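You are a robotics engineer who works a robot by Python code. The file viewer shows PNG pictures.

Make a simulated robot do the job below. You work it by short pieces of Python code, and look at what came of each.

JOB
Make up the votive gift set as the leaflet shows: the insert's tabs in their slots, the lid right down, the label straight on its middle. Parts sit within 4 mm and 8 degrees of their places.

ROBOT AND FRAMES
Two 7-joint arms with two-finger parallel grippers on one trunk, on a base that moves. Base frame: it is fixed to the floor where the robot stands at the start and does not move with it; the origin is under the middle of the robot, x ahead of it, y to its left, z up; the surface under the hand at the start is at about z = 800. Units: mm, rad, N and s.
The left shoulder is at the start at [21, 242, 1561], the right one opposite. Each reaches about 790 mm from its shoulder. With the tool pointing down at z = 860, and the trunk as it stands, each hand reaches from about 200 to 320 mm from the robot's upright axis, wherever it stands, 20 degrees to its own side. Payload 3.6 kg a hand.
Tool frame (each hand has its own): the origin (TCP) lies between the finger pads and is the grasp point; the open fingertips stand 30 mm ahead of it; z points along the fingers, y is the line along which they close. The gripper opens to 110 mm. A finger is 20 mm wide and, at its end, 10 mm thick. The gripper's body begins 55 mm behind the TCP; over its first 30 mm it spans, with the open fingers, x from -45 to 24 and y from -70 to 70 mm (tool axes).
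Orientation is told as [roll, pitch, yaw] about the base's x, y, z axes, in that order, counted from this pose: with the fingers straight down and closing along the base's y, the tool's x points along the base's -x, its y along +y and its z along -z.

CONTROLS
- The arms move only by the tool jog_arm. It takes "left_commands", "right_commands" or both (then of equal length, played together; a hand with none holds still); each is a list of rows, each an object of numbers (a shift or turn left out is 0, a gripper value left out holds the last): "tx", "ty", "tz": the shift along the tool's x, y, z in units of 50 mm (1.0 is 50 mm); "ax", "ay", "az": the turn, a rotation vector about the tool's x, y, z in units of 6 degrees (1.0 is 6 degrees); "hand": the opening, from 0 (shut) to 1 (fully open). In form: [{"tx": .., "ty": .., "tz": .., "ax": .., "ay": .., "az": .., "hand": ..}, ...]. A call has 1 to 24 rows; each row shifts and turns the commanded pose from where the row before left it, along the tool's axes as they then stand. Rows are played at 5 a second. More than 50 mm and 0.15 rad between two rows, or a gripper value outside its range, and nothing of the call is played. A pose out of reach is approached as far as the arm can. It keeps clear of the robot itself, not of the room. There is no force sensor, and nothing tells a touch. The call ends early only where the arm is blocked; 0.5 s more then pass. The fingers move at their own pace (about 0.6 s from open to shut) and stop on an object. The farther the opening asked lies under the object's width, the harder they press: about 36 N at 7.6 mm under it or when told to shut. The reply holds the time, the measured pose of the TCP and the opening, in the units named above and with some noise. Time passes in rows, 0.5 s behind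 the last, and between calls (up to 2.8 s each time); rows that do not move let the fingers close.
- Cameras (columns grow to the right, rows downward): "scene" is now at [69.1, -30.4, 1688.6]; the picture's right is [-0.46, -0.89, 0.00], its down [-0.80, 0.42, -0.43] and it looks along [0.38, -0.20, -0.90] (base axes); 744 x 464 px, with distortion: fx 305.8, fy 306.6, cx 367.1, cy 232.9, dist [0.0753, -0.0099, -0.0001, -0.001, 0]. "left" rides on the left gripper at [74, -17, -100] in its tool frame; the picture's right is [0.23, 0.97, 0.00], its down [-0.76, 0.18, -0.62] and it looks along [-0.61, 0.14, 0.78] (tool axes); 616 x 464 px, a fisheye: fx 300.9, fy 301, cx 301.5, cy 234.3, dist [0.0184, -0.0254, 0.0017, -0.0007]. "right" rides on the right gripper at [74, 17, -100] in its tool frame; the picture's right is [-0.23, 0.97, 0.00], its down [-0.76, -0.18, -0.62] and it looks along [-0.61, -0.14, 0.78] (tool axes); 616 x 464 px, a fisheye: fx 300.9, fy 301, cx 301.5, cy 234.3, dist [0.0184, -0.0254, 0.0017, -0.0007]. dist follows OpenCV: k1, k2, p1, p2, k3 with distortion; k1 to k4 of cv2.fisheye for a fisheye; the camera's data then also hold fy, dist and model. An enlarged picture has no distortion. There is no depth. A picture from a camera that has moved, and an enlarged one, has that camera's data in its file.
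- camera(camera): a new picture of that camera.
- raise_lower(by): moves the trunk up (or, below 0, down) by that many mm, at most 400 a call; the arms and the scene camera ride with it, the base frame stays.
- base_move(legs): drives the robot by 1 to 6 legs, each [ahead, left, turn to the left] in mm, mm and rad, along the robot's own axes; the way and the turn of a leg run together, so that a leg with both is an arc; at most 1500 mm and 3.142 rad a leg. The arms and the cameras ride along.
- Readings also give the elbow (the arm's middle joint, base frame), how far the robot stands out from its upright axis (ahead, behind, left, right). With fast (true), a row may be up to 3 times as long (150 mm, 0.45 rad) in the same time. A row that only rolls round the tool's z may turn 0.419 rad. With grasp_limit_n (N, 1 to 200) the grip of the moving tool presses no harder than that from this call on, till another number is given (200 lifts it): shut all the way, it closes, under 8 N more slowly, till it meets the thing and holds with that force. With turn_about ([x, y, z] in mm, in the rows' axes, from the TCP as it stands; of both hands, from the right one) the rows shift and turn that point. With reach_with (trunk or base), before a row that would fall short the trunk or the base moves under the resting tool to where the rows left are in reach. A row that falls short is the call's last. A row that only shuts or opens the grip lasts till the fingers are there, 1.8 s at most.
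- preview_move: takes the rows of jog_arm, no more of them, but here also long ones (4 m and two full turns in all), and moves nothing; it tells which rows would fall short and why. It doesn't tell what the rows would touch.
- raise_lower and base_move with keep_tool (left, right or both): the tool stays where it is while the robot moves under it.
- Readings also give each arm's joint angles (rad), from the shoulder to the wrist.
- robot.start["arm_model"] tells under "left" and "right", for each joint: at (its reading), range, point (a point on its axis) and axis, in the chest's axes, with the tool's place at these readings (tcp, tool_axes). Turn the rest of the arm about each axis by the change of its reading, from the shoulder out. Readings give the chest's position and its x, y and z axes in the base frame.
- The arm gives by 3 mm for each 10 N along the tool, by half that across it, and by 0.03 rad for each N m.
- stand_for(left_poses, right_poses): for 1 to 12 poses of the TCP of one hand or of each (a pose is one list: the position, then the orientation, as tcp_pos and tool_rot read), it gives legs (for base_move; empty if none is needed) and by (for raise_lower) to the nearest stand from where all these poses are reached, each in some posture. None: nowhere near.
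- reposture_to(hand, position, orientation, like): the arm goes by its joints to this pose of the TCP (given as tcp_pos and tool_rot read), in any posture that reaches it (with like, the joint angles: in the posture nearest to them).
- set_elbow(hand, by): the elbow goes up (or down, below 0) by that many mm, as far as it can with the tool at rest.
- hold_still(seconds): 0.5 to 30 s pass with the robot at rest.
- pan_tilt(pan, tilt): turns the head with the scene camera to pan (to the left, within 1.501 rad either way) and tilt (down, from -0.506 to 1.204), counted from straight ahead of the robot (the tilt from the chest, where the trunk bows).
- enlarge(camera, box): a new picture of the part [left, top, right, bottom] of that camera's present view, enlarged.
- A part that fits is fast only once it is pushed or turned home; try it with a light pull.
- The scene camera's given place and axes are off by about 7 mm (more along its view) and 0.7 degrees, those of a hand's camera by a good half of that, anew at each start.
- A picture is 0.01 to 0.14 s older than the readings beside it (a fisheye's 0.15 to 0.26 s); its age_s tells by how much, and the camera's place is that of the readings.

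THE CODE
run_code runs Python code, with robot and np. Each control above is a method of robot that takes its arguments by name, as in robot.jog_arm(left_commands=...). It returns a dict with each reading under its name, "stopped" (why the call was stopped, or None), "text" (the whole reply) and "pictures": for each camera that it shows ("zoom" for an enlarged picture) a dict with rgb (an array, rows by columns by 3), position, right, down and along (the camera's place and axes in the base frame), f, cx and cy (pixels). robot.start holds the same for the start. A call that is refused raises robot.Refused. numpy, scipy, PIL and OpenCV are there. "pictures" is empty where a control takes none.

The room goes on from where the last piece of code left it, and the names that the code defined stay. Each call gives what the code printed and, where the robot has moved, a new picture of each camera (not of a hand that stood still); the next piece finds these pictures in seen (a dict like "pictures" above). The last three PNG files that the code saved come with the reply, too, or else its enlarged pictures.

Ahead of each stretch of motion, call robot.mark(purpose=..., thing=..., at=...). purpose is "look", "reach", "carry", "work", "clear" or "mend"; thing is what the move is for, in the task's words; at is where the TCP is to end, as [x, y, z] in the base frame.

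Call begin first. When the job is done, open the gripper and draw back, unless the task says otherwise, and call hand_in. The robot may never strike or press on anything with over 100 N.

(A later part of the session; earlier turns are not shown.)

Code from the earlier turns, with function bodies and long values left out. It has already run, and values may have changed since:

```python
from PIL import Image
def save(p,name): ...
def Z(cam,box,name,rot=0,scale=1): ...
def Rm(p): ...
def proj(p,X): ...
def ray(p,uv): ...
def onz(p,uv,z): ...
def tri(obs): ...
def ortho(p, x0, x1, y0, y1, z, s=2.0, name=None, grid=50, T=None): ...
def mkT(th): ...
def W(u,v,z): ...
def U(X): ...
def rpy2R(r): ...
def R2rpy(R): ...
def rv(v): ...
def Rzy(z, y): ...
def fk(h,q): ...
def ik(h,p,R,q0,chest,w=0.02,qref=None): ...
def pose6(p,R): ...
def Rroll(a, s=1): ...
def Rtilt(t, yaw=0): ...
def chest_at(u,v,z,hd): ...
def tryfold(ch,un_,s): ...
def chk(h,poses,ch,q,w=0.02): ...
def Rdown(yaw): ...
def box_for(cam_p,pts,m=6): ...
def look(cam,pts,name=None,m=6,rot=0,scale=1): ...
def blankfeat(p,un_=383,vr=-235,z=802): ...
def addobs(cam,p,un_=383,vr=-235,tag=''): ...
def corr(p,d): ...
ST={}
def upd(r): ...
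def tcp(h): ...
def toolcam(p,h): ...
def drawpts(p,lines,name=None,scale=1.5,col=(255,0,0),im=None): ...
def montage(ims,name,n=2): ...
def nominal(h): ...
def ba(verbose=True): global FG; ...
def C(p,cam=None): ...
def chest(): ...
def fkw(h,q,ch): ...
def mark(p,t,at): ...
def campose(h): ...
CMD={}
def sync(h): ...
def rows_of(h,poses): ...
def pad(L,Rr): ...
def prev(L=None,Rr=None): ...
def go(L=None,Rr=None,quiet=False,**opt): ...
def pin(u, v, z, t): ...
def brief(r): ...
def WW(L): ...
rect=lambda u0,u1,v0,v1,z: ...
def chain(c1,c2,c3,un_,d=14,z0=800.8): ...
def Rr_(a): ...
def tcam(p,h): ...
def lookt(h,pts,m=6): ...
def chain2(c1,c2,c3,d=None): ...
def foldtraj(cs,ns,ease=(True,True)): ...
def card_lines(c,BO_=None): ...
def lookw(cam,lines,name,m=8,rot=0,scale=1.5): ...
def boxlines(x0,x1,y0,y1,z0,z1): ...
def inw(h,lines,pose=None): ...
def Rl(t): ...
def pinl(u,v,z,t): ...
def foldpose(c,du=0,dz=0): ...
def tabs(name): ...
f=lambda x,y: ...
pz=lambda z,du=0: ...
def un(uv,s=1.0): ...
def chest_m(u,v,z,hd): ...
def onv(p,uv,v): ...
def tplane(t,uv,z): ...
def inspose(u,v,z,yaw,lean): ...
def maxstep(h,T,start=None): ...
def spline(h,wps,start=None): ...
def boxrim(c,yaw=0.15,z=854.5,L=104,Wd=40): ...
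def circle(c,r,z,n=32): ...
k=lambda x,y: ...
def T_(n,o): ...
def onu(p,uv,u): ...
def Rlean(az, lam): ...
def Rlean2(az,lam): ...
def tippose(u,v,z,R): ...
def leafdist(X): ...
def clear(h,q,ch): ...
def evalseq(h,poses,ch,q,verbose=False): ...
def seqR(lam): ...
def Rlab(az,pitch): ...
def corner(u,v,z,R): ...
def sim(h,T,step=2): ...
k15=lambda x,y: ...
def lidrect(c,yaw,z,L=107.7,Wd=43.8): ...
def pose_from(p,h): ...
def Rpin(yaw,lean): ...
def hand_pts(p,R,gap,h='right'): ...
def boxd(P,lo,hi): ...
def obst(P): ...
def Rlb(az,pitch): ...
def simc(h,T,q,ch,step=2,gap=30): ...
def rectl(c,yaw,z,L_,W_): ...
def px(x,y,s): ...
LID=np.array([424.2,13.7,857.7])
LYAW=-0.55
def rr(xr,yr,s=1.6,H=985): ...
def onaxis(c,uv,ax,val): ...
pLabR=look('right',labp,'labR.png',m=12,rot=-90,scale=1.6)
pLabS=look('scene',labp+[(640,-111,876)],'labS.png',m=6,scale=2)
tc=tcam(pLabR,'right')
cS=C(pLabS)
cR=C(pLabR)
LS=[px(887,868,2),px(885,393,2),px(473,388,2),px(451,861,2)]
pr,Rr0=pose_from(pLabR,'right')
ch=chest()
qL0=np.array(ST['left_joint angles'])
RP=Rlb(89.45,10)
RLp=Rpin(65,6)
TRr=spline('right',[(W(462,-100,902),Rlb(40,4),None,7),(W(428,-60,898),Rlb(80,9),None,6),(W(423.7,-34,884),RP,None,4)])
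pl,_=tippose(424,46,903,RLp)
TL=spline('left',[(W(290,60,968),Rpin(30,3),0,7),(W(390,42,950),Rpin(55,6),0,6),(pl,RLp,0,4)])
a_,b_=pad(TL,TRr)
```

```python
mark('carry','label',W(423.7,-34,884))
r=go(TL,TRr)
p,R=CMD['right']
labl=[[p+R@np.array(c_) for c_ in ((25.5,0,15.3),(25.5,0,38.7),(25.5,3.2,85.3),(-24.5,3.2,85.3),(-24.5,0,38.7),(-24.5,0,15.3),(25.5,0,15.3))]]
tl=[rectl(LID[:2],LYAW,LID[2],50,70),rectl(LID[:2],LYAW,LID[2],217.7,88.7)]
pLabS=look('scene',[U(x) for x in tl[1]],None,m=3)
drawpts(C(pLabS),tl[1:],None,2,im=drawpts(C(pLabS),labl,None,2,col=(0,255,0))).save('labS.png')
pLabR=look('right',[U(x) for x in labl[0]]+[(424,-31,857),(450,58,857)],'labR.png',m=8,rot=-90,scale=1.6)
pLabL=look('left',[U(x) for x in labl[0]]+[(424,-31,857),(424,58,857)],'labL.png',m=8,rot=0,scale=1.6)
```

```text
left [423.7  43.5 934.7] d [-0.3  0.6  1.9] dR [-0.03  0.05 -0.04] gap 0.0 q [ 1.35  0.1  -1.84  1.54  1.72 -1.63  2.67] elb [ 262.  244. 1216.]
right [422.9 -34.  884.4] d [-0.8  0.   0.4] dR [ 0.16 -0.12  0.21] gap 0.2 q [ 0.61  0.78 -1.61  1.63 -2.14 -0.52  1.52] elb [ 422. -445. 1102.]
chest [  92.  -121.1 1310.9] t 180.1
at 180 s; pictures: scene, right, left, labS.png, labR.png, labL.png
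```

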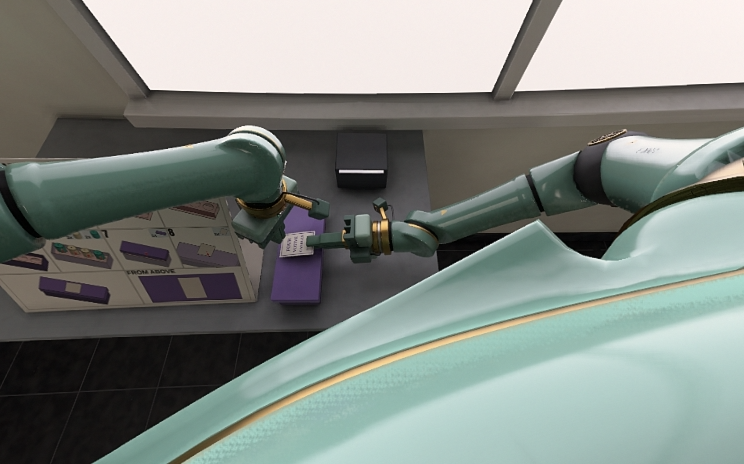

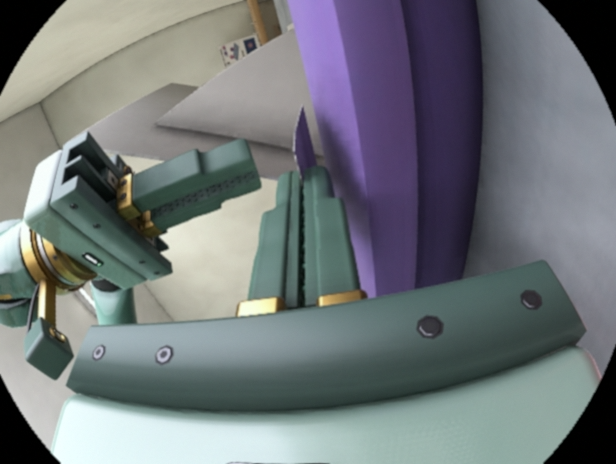

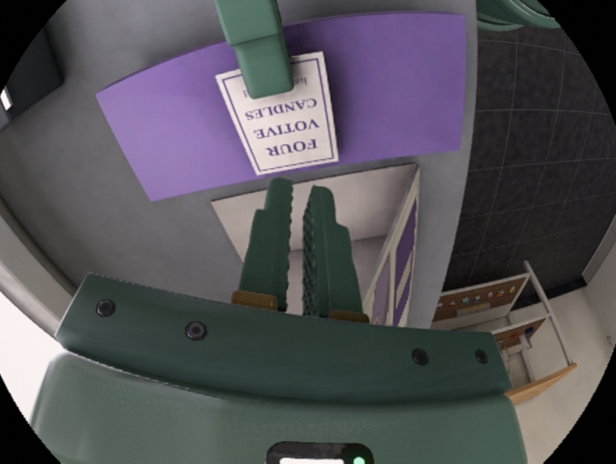

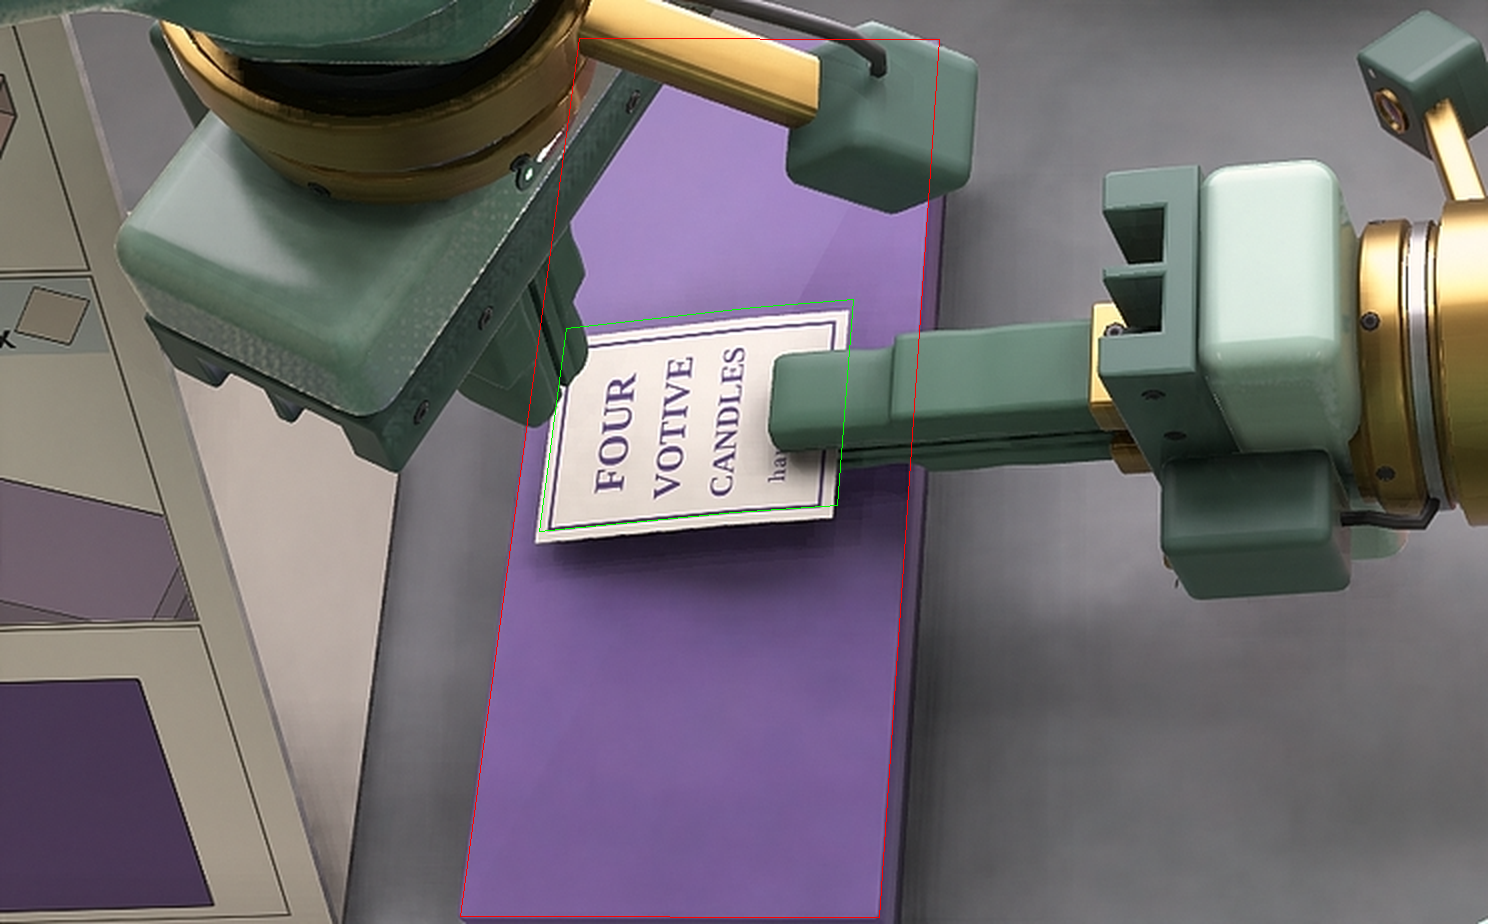

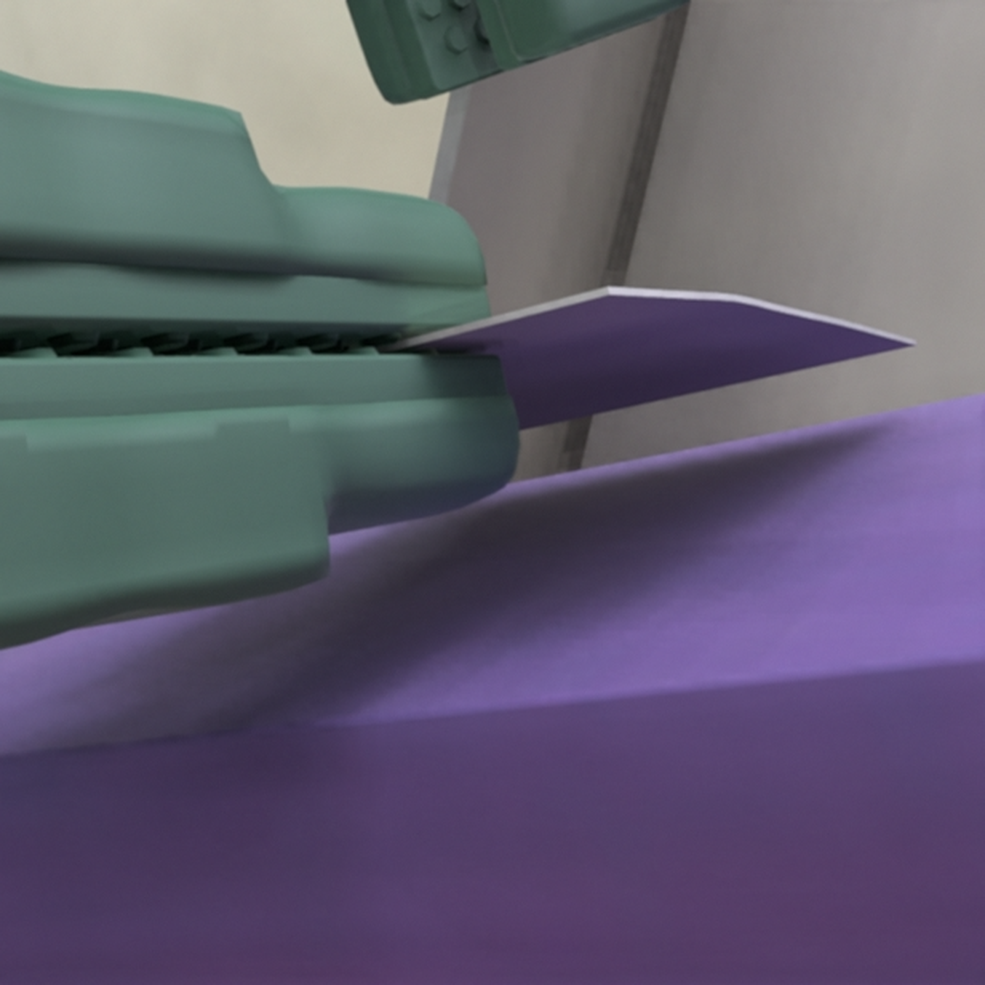

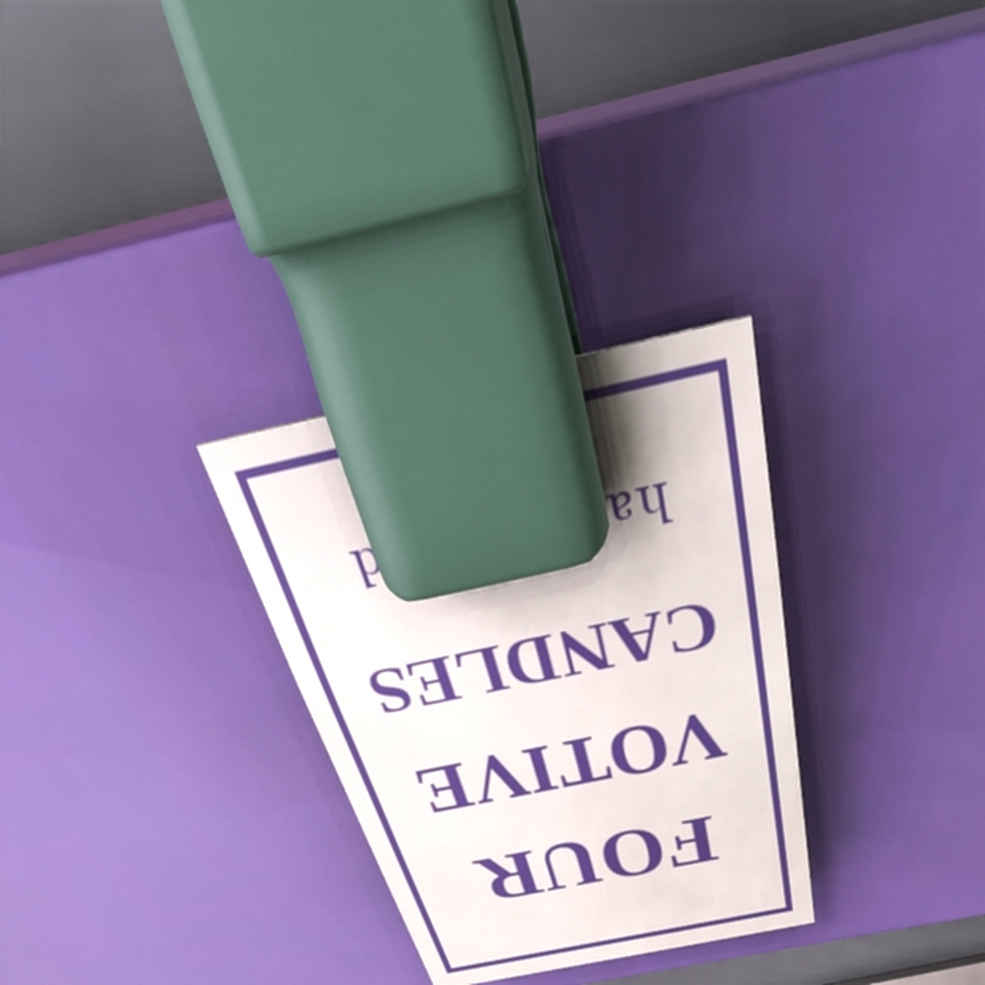

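```python
cS=C(pLabS); cLf=C(pLabL); cR=C(pLabR)
pts3={}
for nm,obs in [('near(-u)',[(cS,px(834,518,2)),(cLf,px(751,315,1.6))]),('near(+u)',[(cS,px(851,310,2)),(cLf,px(197,445,1.6)),(cR,rr(609,287))]),('far(-u)',[(cS,px(535,543,2)),(cLf,px(814,922,1.6))])]:
    X,e=tri(obs); print(nm,U(X).round(1),e.round(1))
print('lid near L,R',U(onz(cS,px(460,916,2),857.7)).round(1),U(onz(cS,px(878,916,2),857.7)).round(1))
pA=look('left',[(533,-32,857.7),(533,57,857.7),(480,10,857.7)],'a.png',m=10,scale=1.5)
pB=look('left',[(315,-30,857.7),(315,59,857.7),(340,10,857.7)],'b.png',m=10,scale=1.5)
```

```text
near(-u) [398.  -16.8 877.7] [0.7 0.7]
near(+u) [447.8 -17.8 881.7] [1.4 0.7 0.7]
far(-u) [398.2  51.6 864.8] [0.9 0.9]
lid near L,R [315.9  59.2 857.7] [315.1 -29.3 857.7]
at 180 s; pictures: a.png, b.png
```

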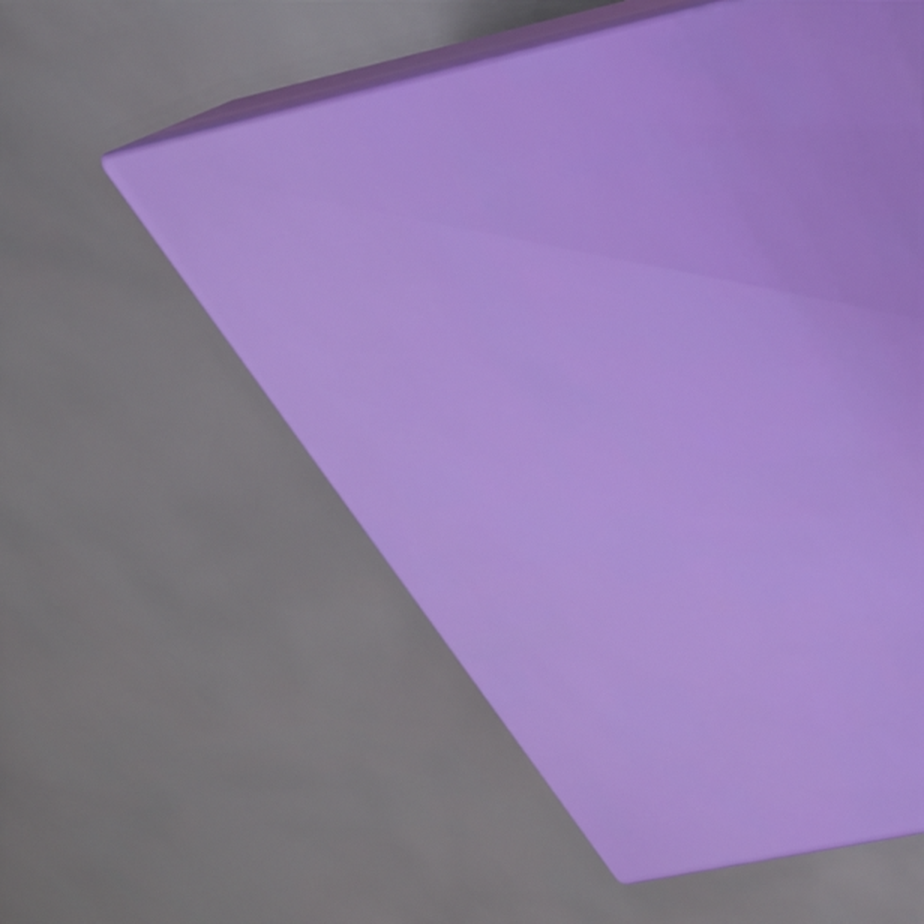

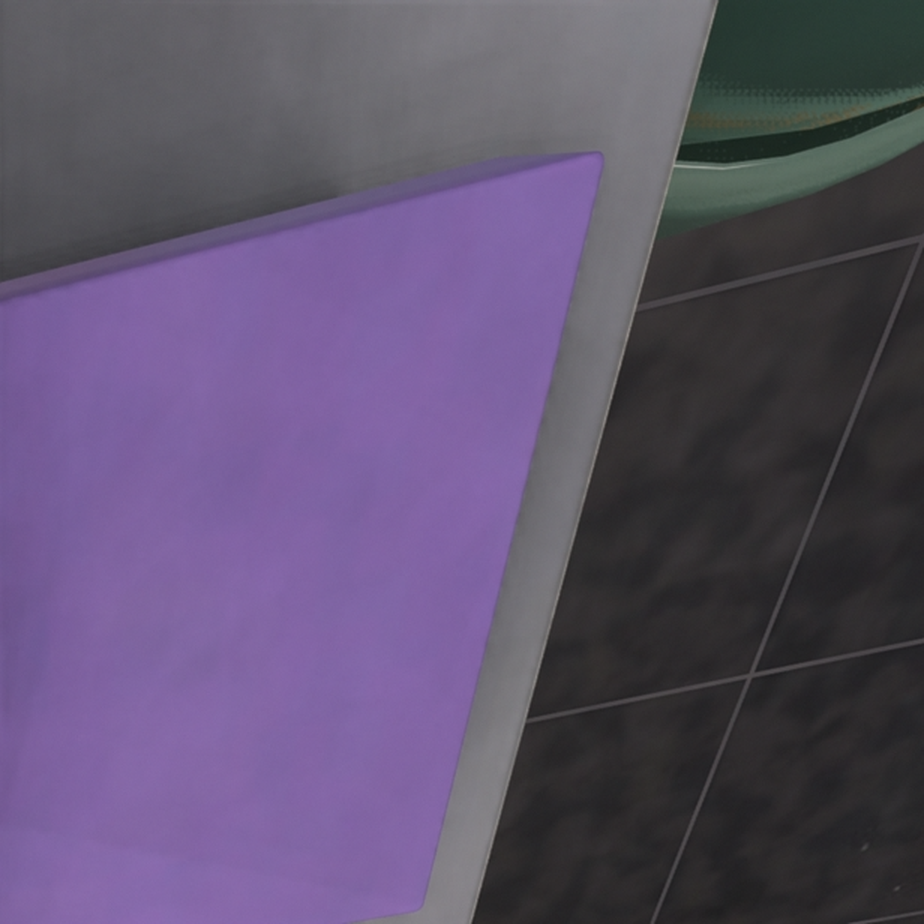

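```python
obsLid=[(C(pB),px(604,151,1.5)),(C(pA),px(99,159,1.5)),(C(pA),px(621,885,1.5)),(C(pB),px(424,910,1.5))]
print([U(c['position']).round(1) for c,_ in obsLid],U(cLf['position']).round(1))
for z_ in (857.7,859,860,861):
    Pq=np.array([U(onz(c,uv,z_)) for c,uv in obsLid]); print(z_,Pq[:,:2].round(1).tolist(),Pq.mean(0).round(1),np.linalg.norm(np.roll(Pq,-1,0)-Pq,axis=1).round(1))
for z_ in (879,880,881,882,883):
    a=U(onz(cLf,px(751,315,1.6),z_)); b=U(onz(cLf,px(197,445,1.6),z_)); print(z_,a.round(1),b.round(1),np.linalg.norm(a-b).round(2))
for z_ in (865,867,869): print(U(onz(cLf,px(814,922,1.6),z_)).round(1))
tc=tcam(pLabR,'right')
print([onaxis(tc,rr(*uv),0,25.2).round(1) for uv in ((609,290),(745,298),(915,344))])
# lid right top edge & far top edge in the right camera
print('lid R edge',U(onv(cR,rr(500,708),-30.7)).round(1),U(onv(cR,rr(980,662),-30.9)).round(1),'L edge',U(onv(cR,rr(600,464),58.1)).round(1),U(onv(cR,rr(980,395),57.9)).round(1))
print('label far',U(onu(cR,rr(915,344),448)).round(1),'cam',U(cR['position']).round(1))
```

```text
[array([ 405.7,  -41.9, 1021.4]), array([ 405.7,  -41.9, 1021.4]), array([ 405.7,  -41.9, 1021.4]), array([ 405.7,  -41.9, 1021.4])] [ 405.7  -41.9 1021.4]
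857.7 [[314.4, -28.5], [533.8, -30.7], [534.7, 58.1], [314.9, 61.4]] [424.4  15.1 857.7] [219.4  88.8 219.8  89.8]
859 [[315.2, -28.6], [532.8, -30.8], [533.6, 57.3], [315.6, 60.5]] [424.3  14.6 859. ] [217.6  88.1 218.   89.1]
860 [[315.7, -28.7], [532.0, -30.9], [532.8, 56.7], [316.2, 59.9]] [424.2  14.3 860. ] [216.3  87.5 216.7  88.6]
861 [[316.3, -28.7], [531.2, -30.9], [532.1, 56.1], [316.7, 59.3]] [424.1  13.9 861. ] [214.9  87.  215.3  88. ]
879 [398.  -16.3 879. ] [449.  -16.7 879. ] 50.99
880 [398.1 -16.5 880. ] [448.7 -16.9 880. ] 50.63
881 [398.2 -16.7 881. ] [448.4 -17.1 881. ] 50.27
882 [398.2 -16.8 882. ] [448.1 -17.2 882. ] 49.92
883 [398.3 -17.  883. ] [447.8 -17.4 883. ] 49.56
[398.7  52.3 865. ]
[398.8  51.1 867. ]
[398.8  49.9 869. ]
[array([25.2,  0.2, 15.2]), array([25.2,  0.1, 40.4]), array([25.2,  3.4, 85. ])]
lid R edge [424.6 117.  859.2] [450.9 126.  859. ] L edge [369.4 191.7 860. ] [407.  204.7 859.5]
label far [404.1 201.1 866. ] cam [ 491.1 -126.8  886.9]
at 180 s; pictures: none, as the robot has not moved
```

```python
PR=W(424.7,-34.5,876.3)
TRr=spline('right',[(W(424.7,-34.5,880),RP,None,2),(PR,RP,None,2)])
TL=spline('left',[(tippose(424,46,872,RLp)[0],RLp,None,4),(tippose(424,46,856.5,RLp)[0],RLp,None,3)])
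a_,b_=pad(TL,TRr); prev(TL,TRr)
mark('work','label',TL[-1][0])
r=go(TL,TRr)
pLabR=look('right',[U(x) for x in labl[0]]+[(424,-31,857),(450,58,857)],'labR.png',m=8,rot=-90,scale=1.6)
pLabL=look('left',[(399,-31,858),(449,-31,858),(449,58,858),(399,58,858)],'labL.png',m=6,rot=0,scale=1.6)
pLabS=look('scene',[U(x) for x in tl[1]],None,m=3)
drawpts(C(pLabS),tl,'labS.png',2)
```

```text
preview: every row is in reach
left [422.1  42.5 888.8] d [-1.9 -0.3  2.5] dR [-0.19  0.13 -0.1 ] gap 0.0 q [ 1.25  0.08 -1.87  1.43  1.62 -1.56  2.6 ] elb [ 257.  233. 1187.]
right [425.7 -34.4 876.4] d [1.  0.1 0.1] dR [ 0.16 -0.06  0.21] gap 0.2 q [ 0.61  0.76 -1.62  1.59 -2.14 -0.55  1.55] elb [ 424. -440. 1105.]
chest [  91.5 -121.2 1311. ] t 181.6
at 182 s; pictures: scene, right, left, labR.png, labL.png, labS.png
```

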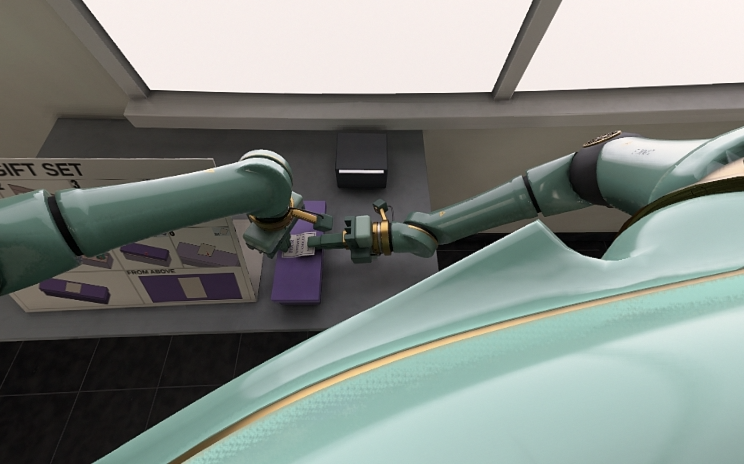

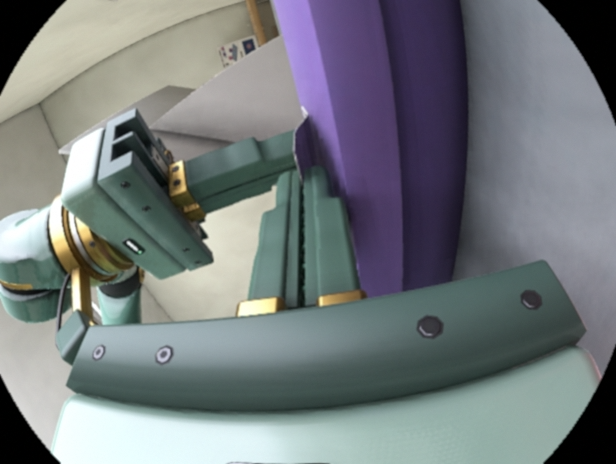

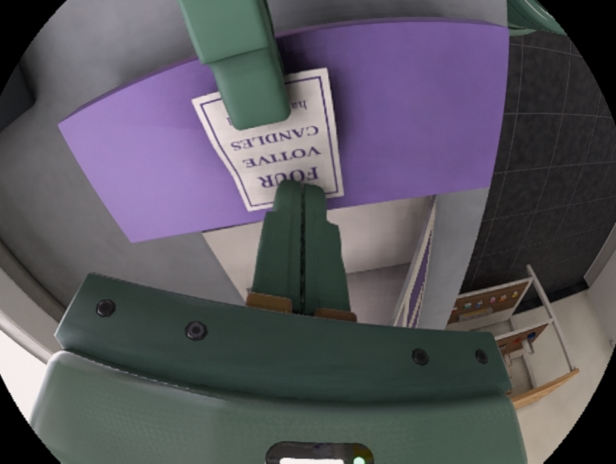

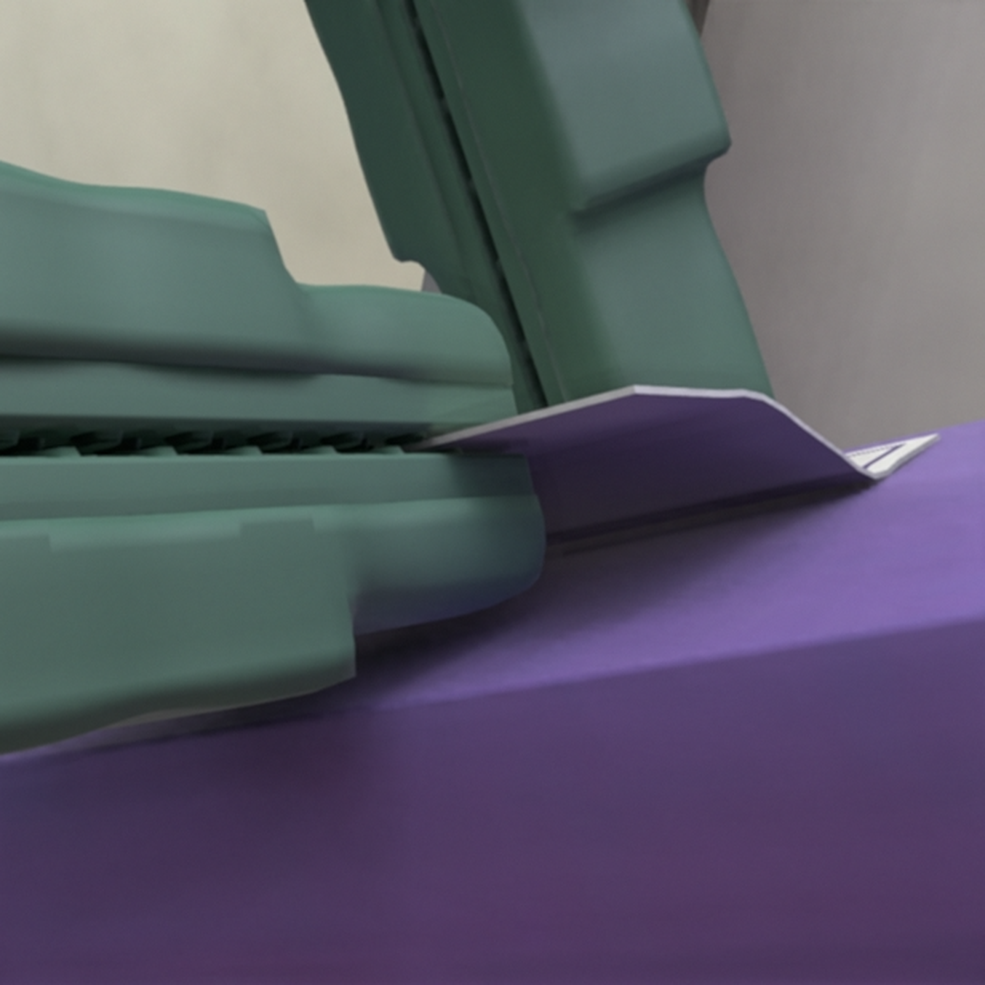

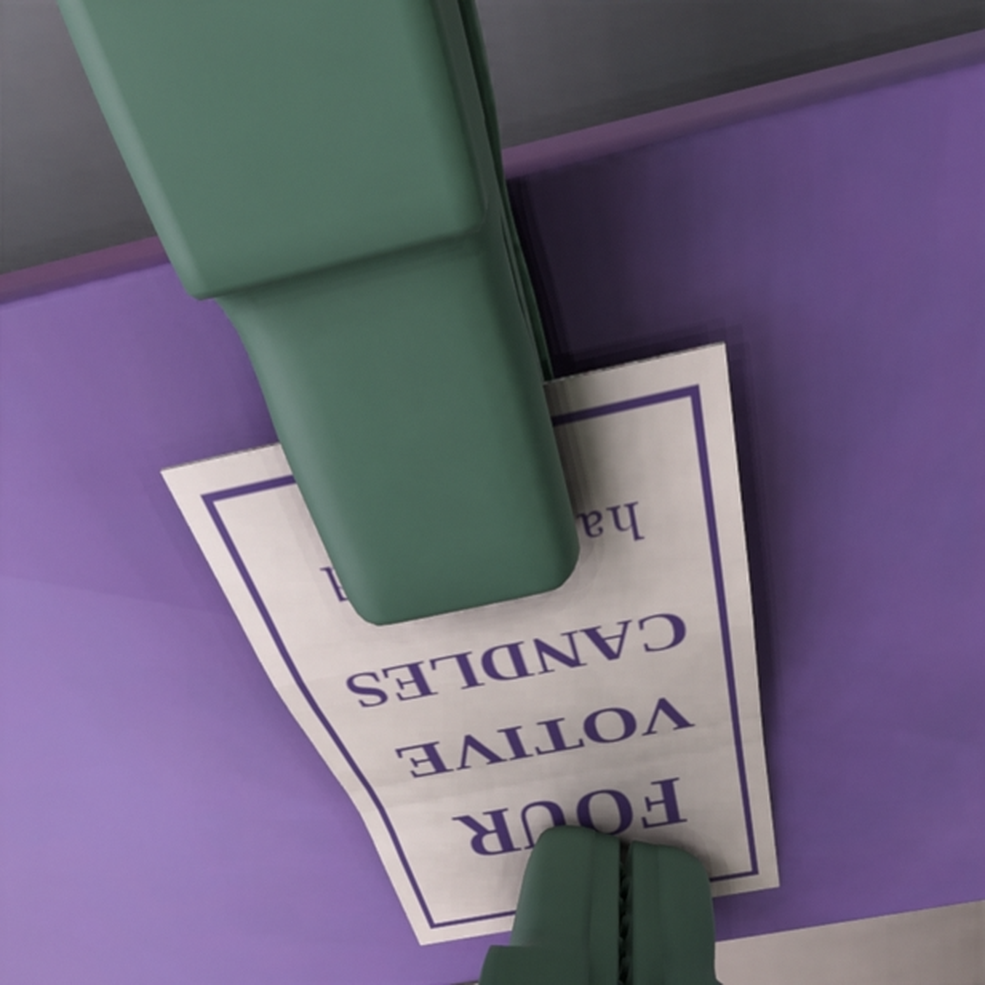

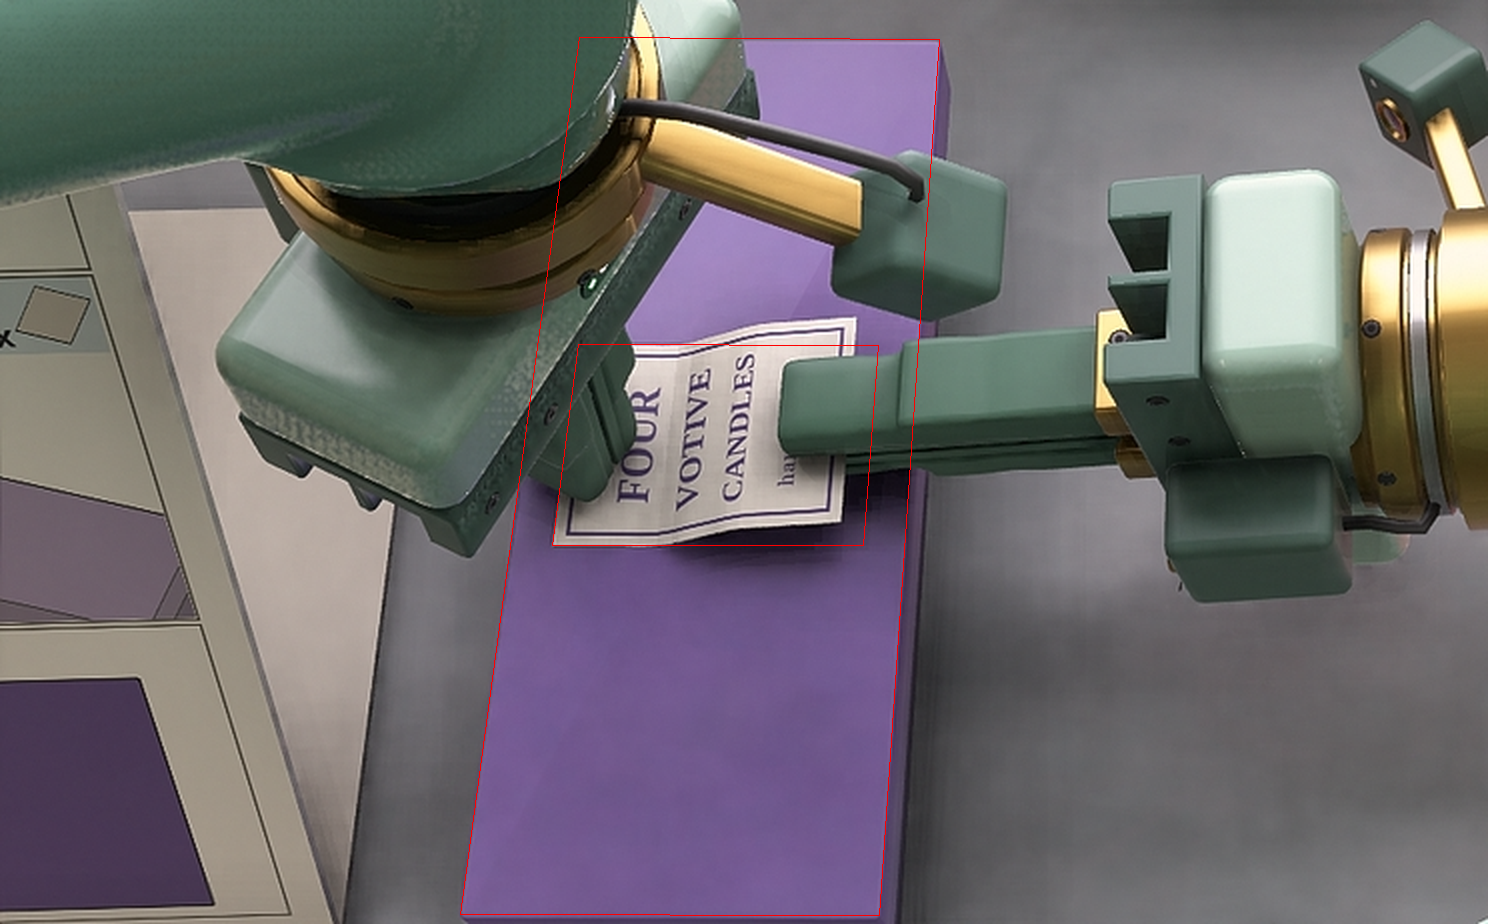

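```python
p1=PR+np.array([0,0,2.5])
T=[(p1,RP,4.6),(p1,RP,None)]
T+=spline('right',[(p1-RP[:,2]*22,RP,None,3),(W(420,-100,900),RP,40,3),(W(410,-150,915),RP,80,3)],start=(p1,RP))
simc('right',T,np.array(ST['right_joint angles']),chest(),3,gap=5); prev(None,T)
mark('clear','label',T[-1][0])
r=go(None,T)
pLabR=look('right',[(399,-31,858),(449,-31,858),(449,58,858),(399,58,868)],'labR.png',m=6,rot=-90,scale=1.6)
pLabL=look('left',[(399,-31,858),(449,-31,858),(449,58,858),(399,58,858)],'labL.png',m=6,rot=0,scale=1.6)
pLabS=look('scene',[U(x) for x in tl[1]],None,m=3)
drawpts(C(pLabS),tl,'labS.png',2)
```

```text
0 [425. -35. 879.] [ 0.61  0.76 -1.62  1.6  -2.14 -0.54  1.54] err 0.0 leaf 179 elb [ 423. -441. 1101.] {'table': 29, 'box': 2, 'disp': 44, 'sill': 205}
3 [425. -46. 881.] [ 0.61  0.8  -1.62  1.63 -2.14 -0.56  1.55] err 0.0 leaf 191 elb [ 423. -450. 1106.] {'table': 31, 'box': 3, 'disp': 44, 'sill': 205}
6 [422. -84. 894.] [ 0.6   0.91 -1.64  1.72 -2.15 -0.6   1.57] err 0.0 leaf 229 elb [ 421. -481. 1126.] {'table': 44, 'box': 29, 'disp': 48, 'sill': 208}
9 [ 412. -140.  912.] [ 0.57  1.09 -1.67  1.83 -2.18 -0.68  1.6 ] err 0.0 leaf 286 elb [ 413. -522. 1160.] {'table': 56, 'box': 89, 'disp': 89, 'sill': 218}
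10 [ 410. -150.  915.] [ 0.57  1.11 -1.68  1.85 -2.18 -0.7   1.61] err 0.0 leaf 295 elb [ 411. -528. 1165.] {'table': 59, 'box': 98, 'disp': 98, 'sill': 220}
preview: every row is in reach
left [422.8  41.4 888.9] d [-1.2 -1.5  2.6] dR [-0.49  0.15 -0.28] gap 0.0 q [ 1.25  0.08 -1.86  1.44  1.62 -1.55  2.6 ] elb [ 256.  233. 1187.]
right [ 410.3 -150.8  914.6] d [ 0.3 -0.8 -0.4] dR [ 0.16 -0.06 -0.08] gap 79.5 q [ 0.57  1.11 -1.69  1.84 -2.18 -0.7   1.61] elb [ 411. -528. 1167.]
chest [  91.1 -121.5 1312. ] t 184.3
at 184 s; pictures: scene, right, labR.png, labL.png, labS.png
```

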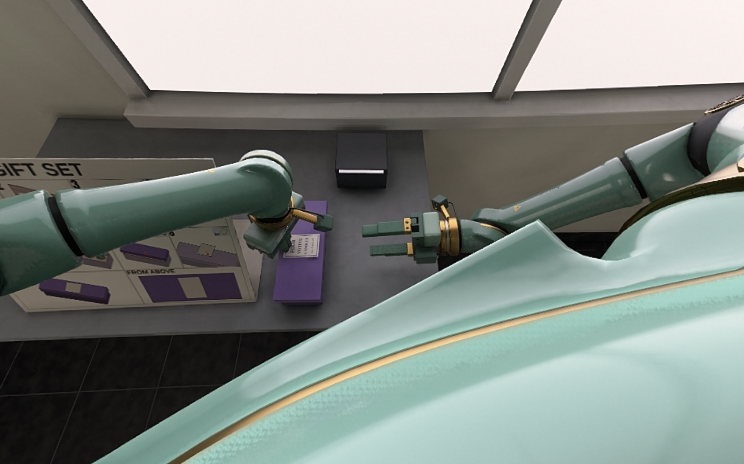

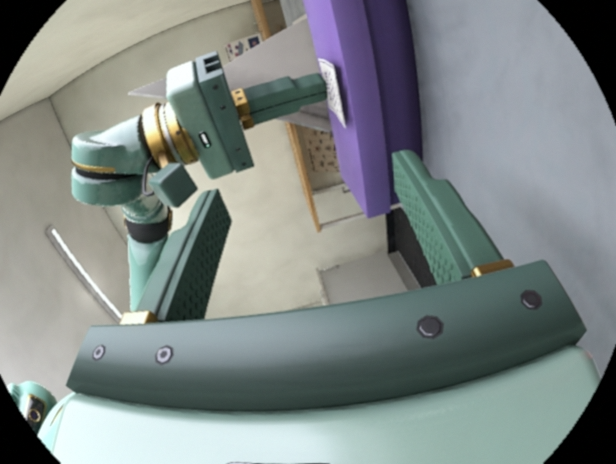

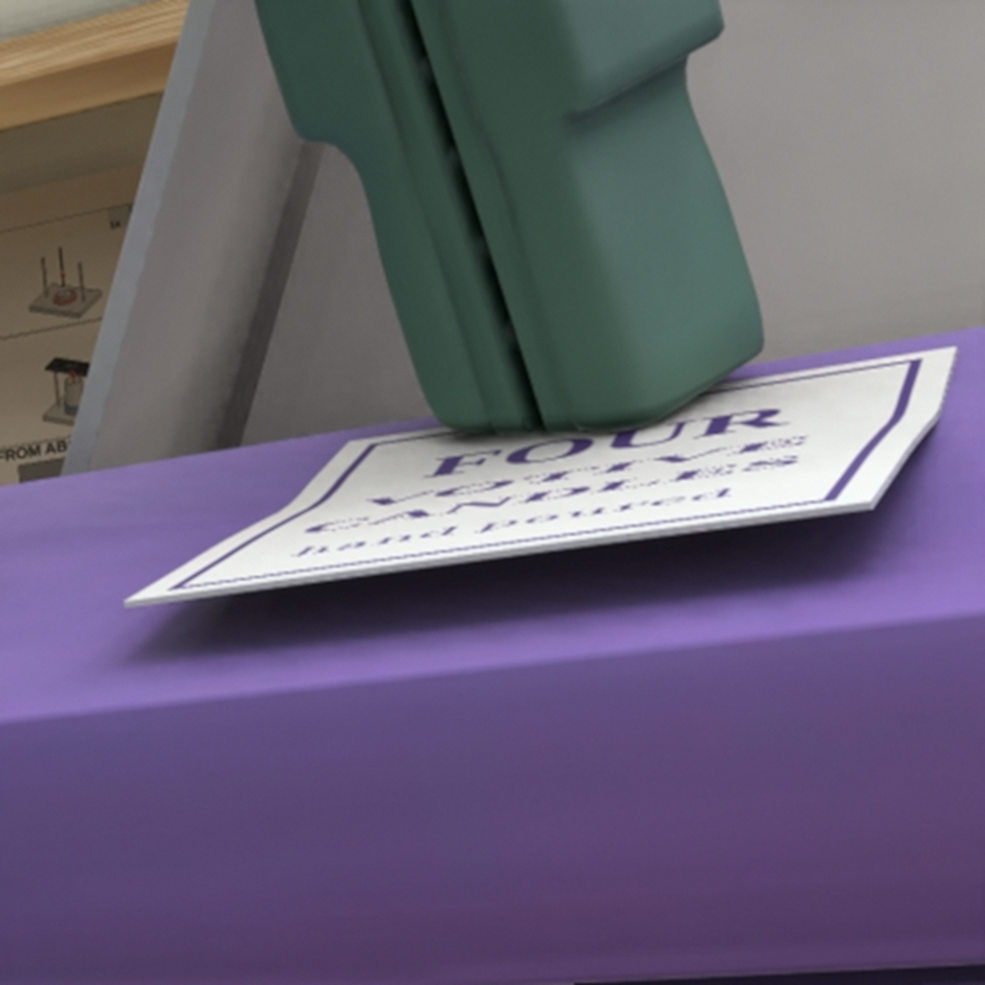

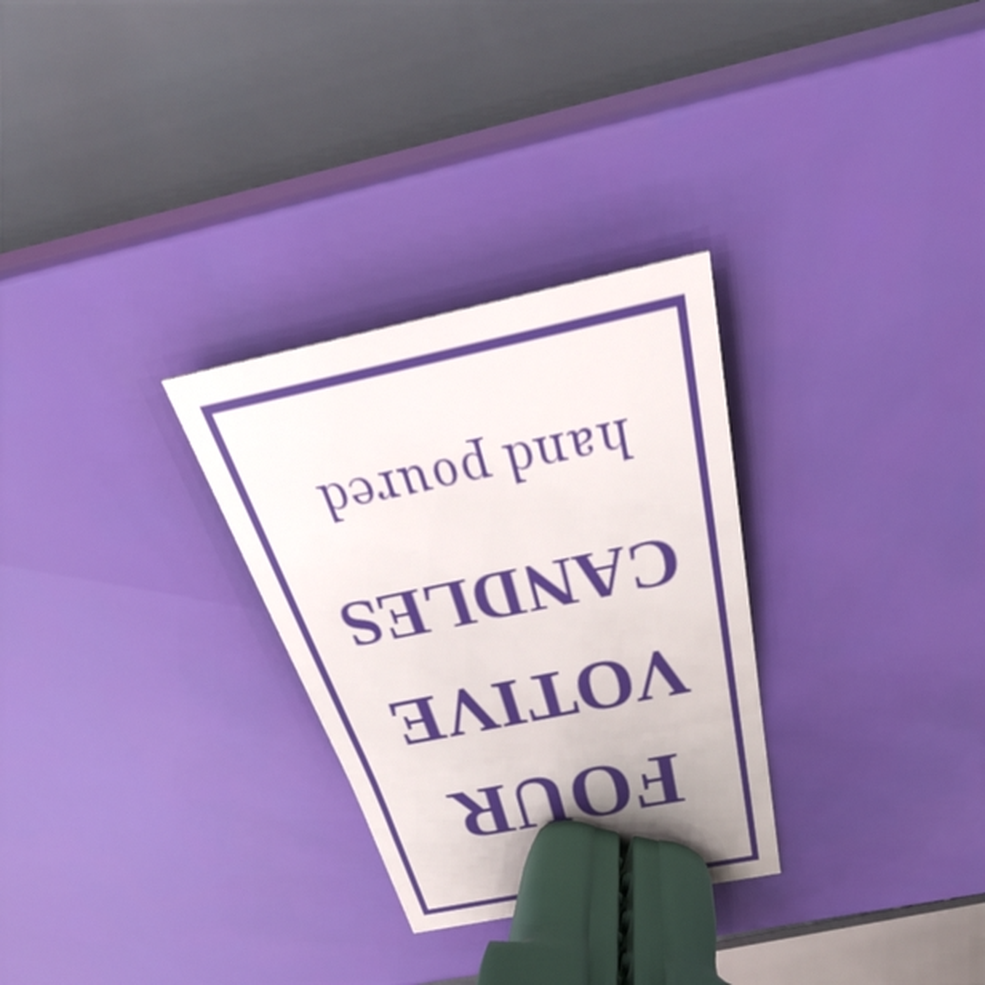

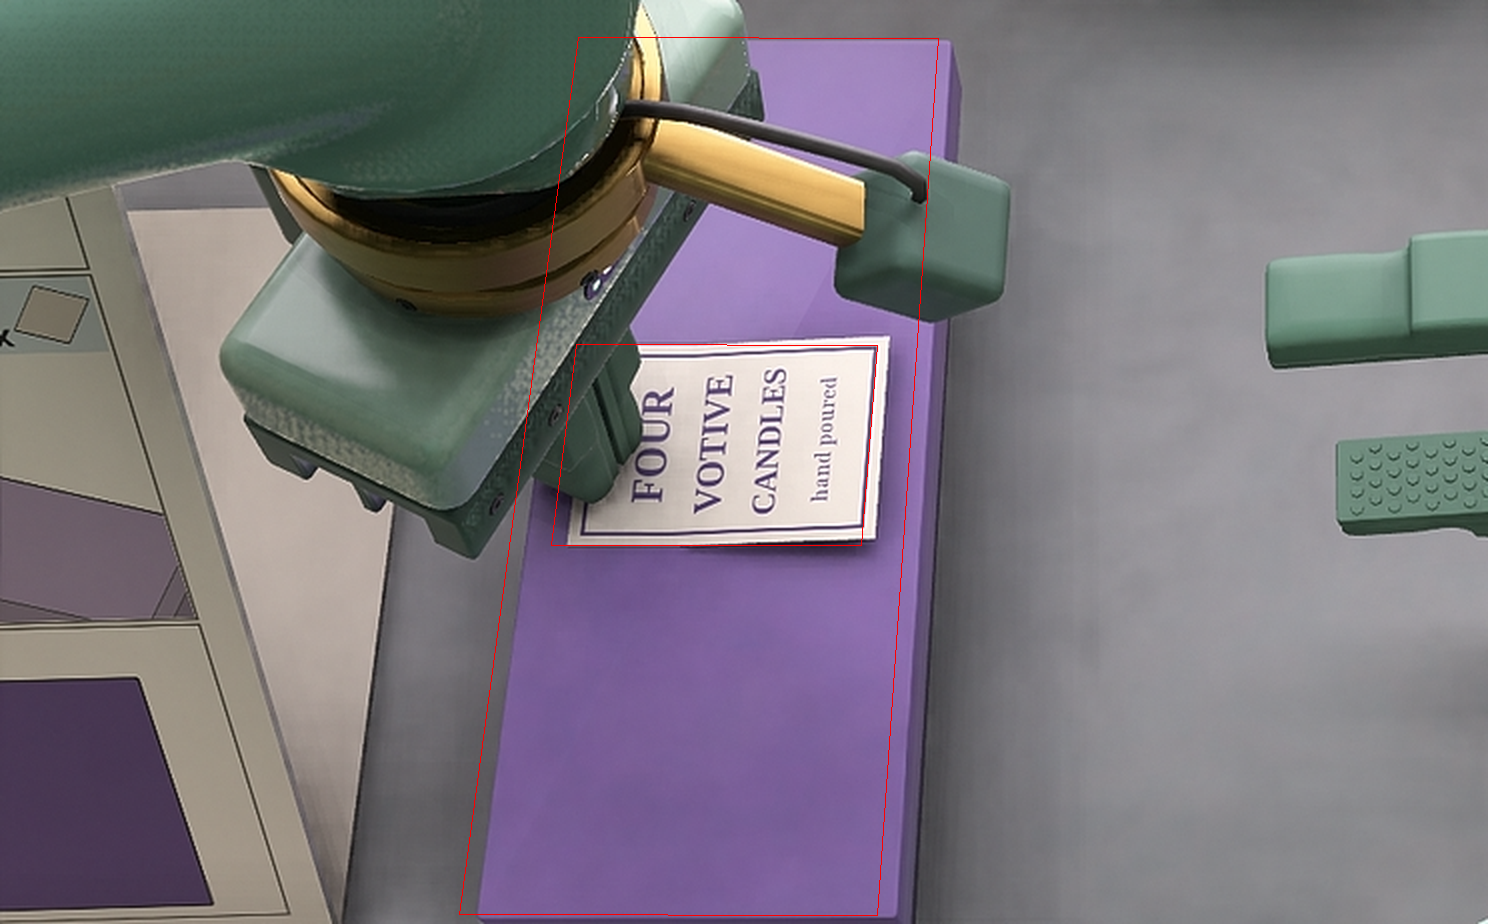

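```python
def tp(v,z): return (tippose(424.5,v,z,RLp)[0],RLp,None)
T=[tp(46,855),tp(46,855),tp(45.5,863),tp(33,869),tp(20.5,866),tp(19.5,859),tp(19.5,855),tp(19.5,855),tp(19.5,855),tp(19,862),tp(8,867),tp(-3,865),tp(-4,859),tp(-4,855),tp(-4,855),tp(-4,855)]
prev(T,None)
mark('work','label',T[-1][0])
r=go(T,None)
pLabR=look('right',[(399,-31,858),(449,-31,858),(449,58,858),(399,58,868)],'labR.png',m=6,rot=-90,scale=1.6)
```

```text
preview: every row is in reach
left [425.5  -5.6 889.8] d [1.  1.6 5. ] dR [-0.31 -0.   -0.23] gap 0.0 q [ 1.23 -0.05 -1.87  1.37  1.63 -1.58  2.67] elb [ 269.  196. 1183.]
right [ 410.  -150.7  914.7] d [ 0.  -0.7 -0.3] dR [ 0.16 -0.06 -0.08] gap 79.5 q [ 0.57  1.11 -1.69  1.84 -2.18 -0.71  1.61] elb [ 411. -528. 1167.]
chest [  90.9 -121.3 1312.1] t 187.6
at 188 s; pictures: scene, left, labR.png
```

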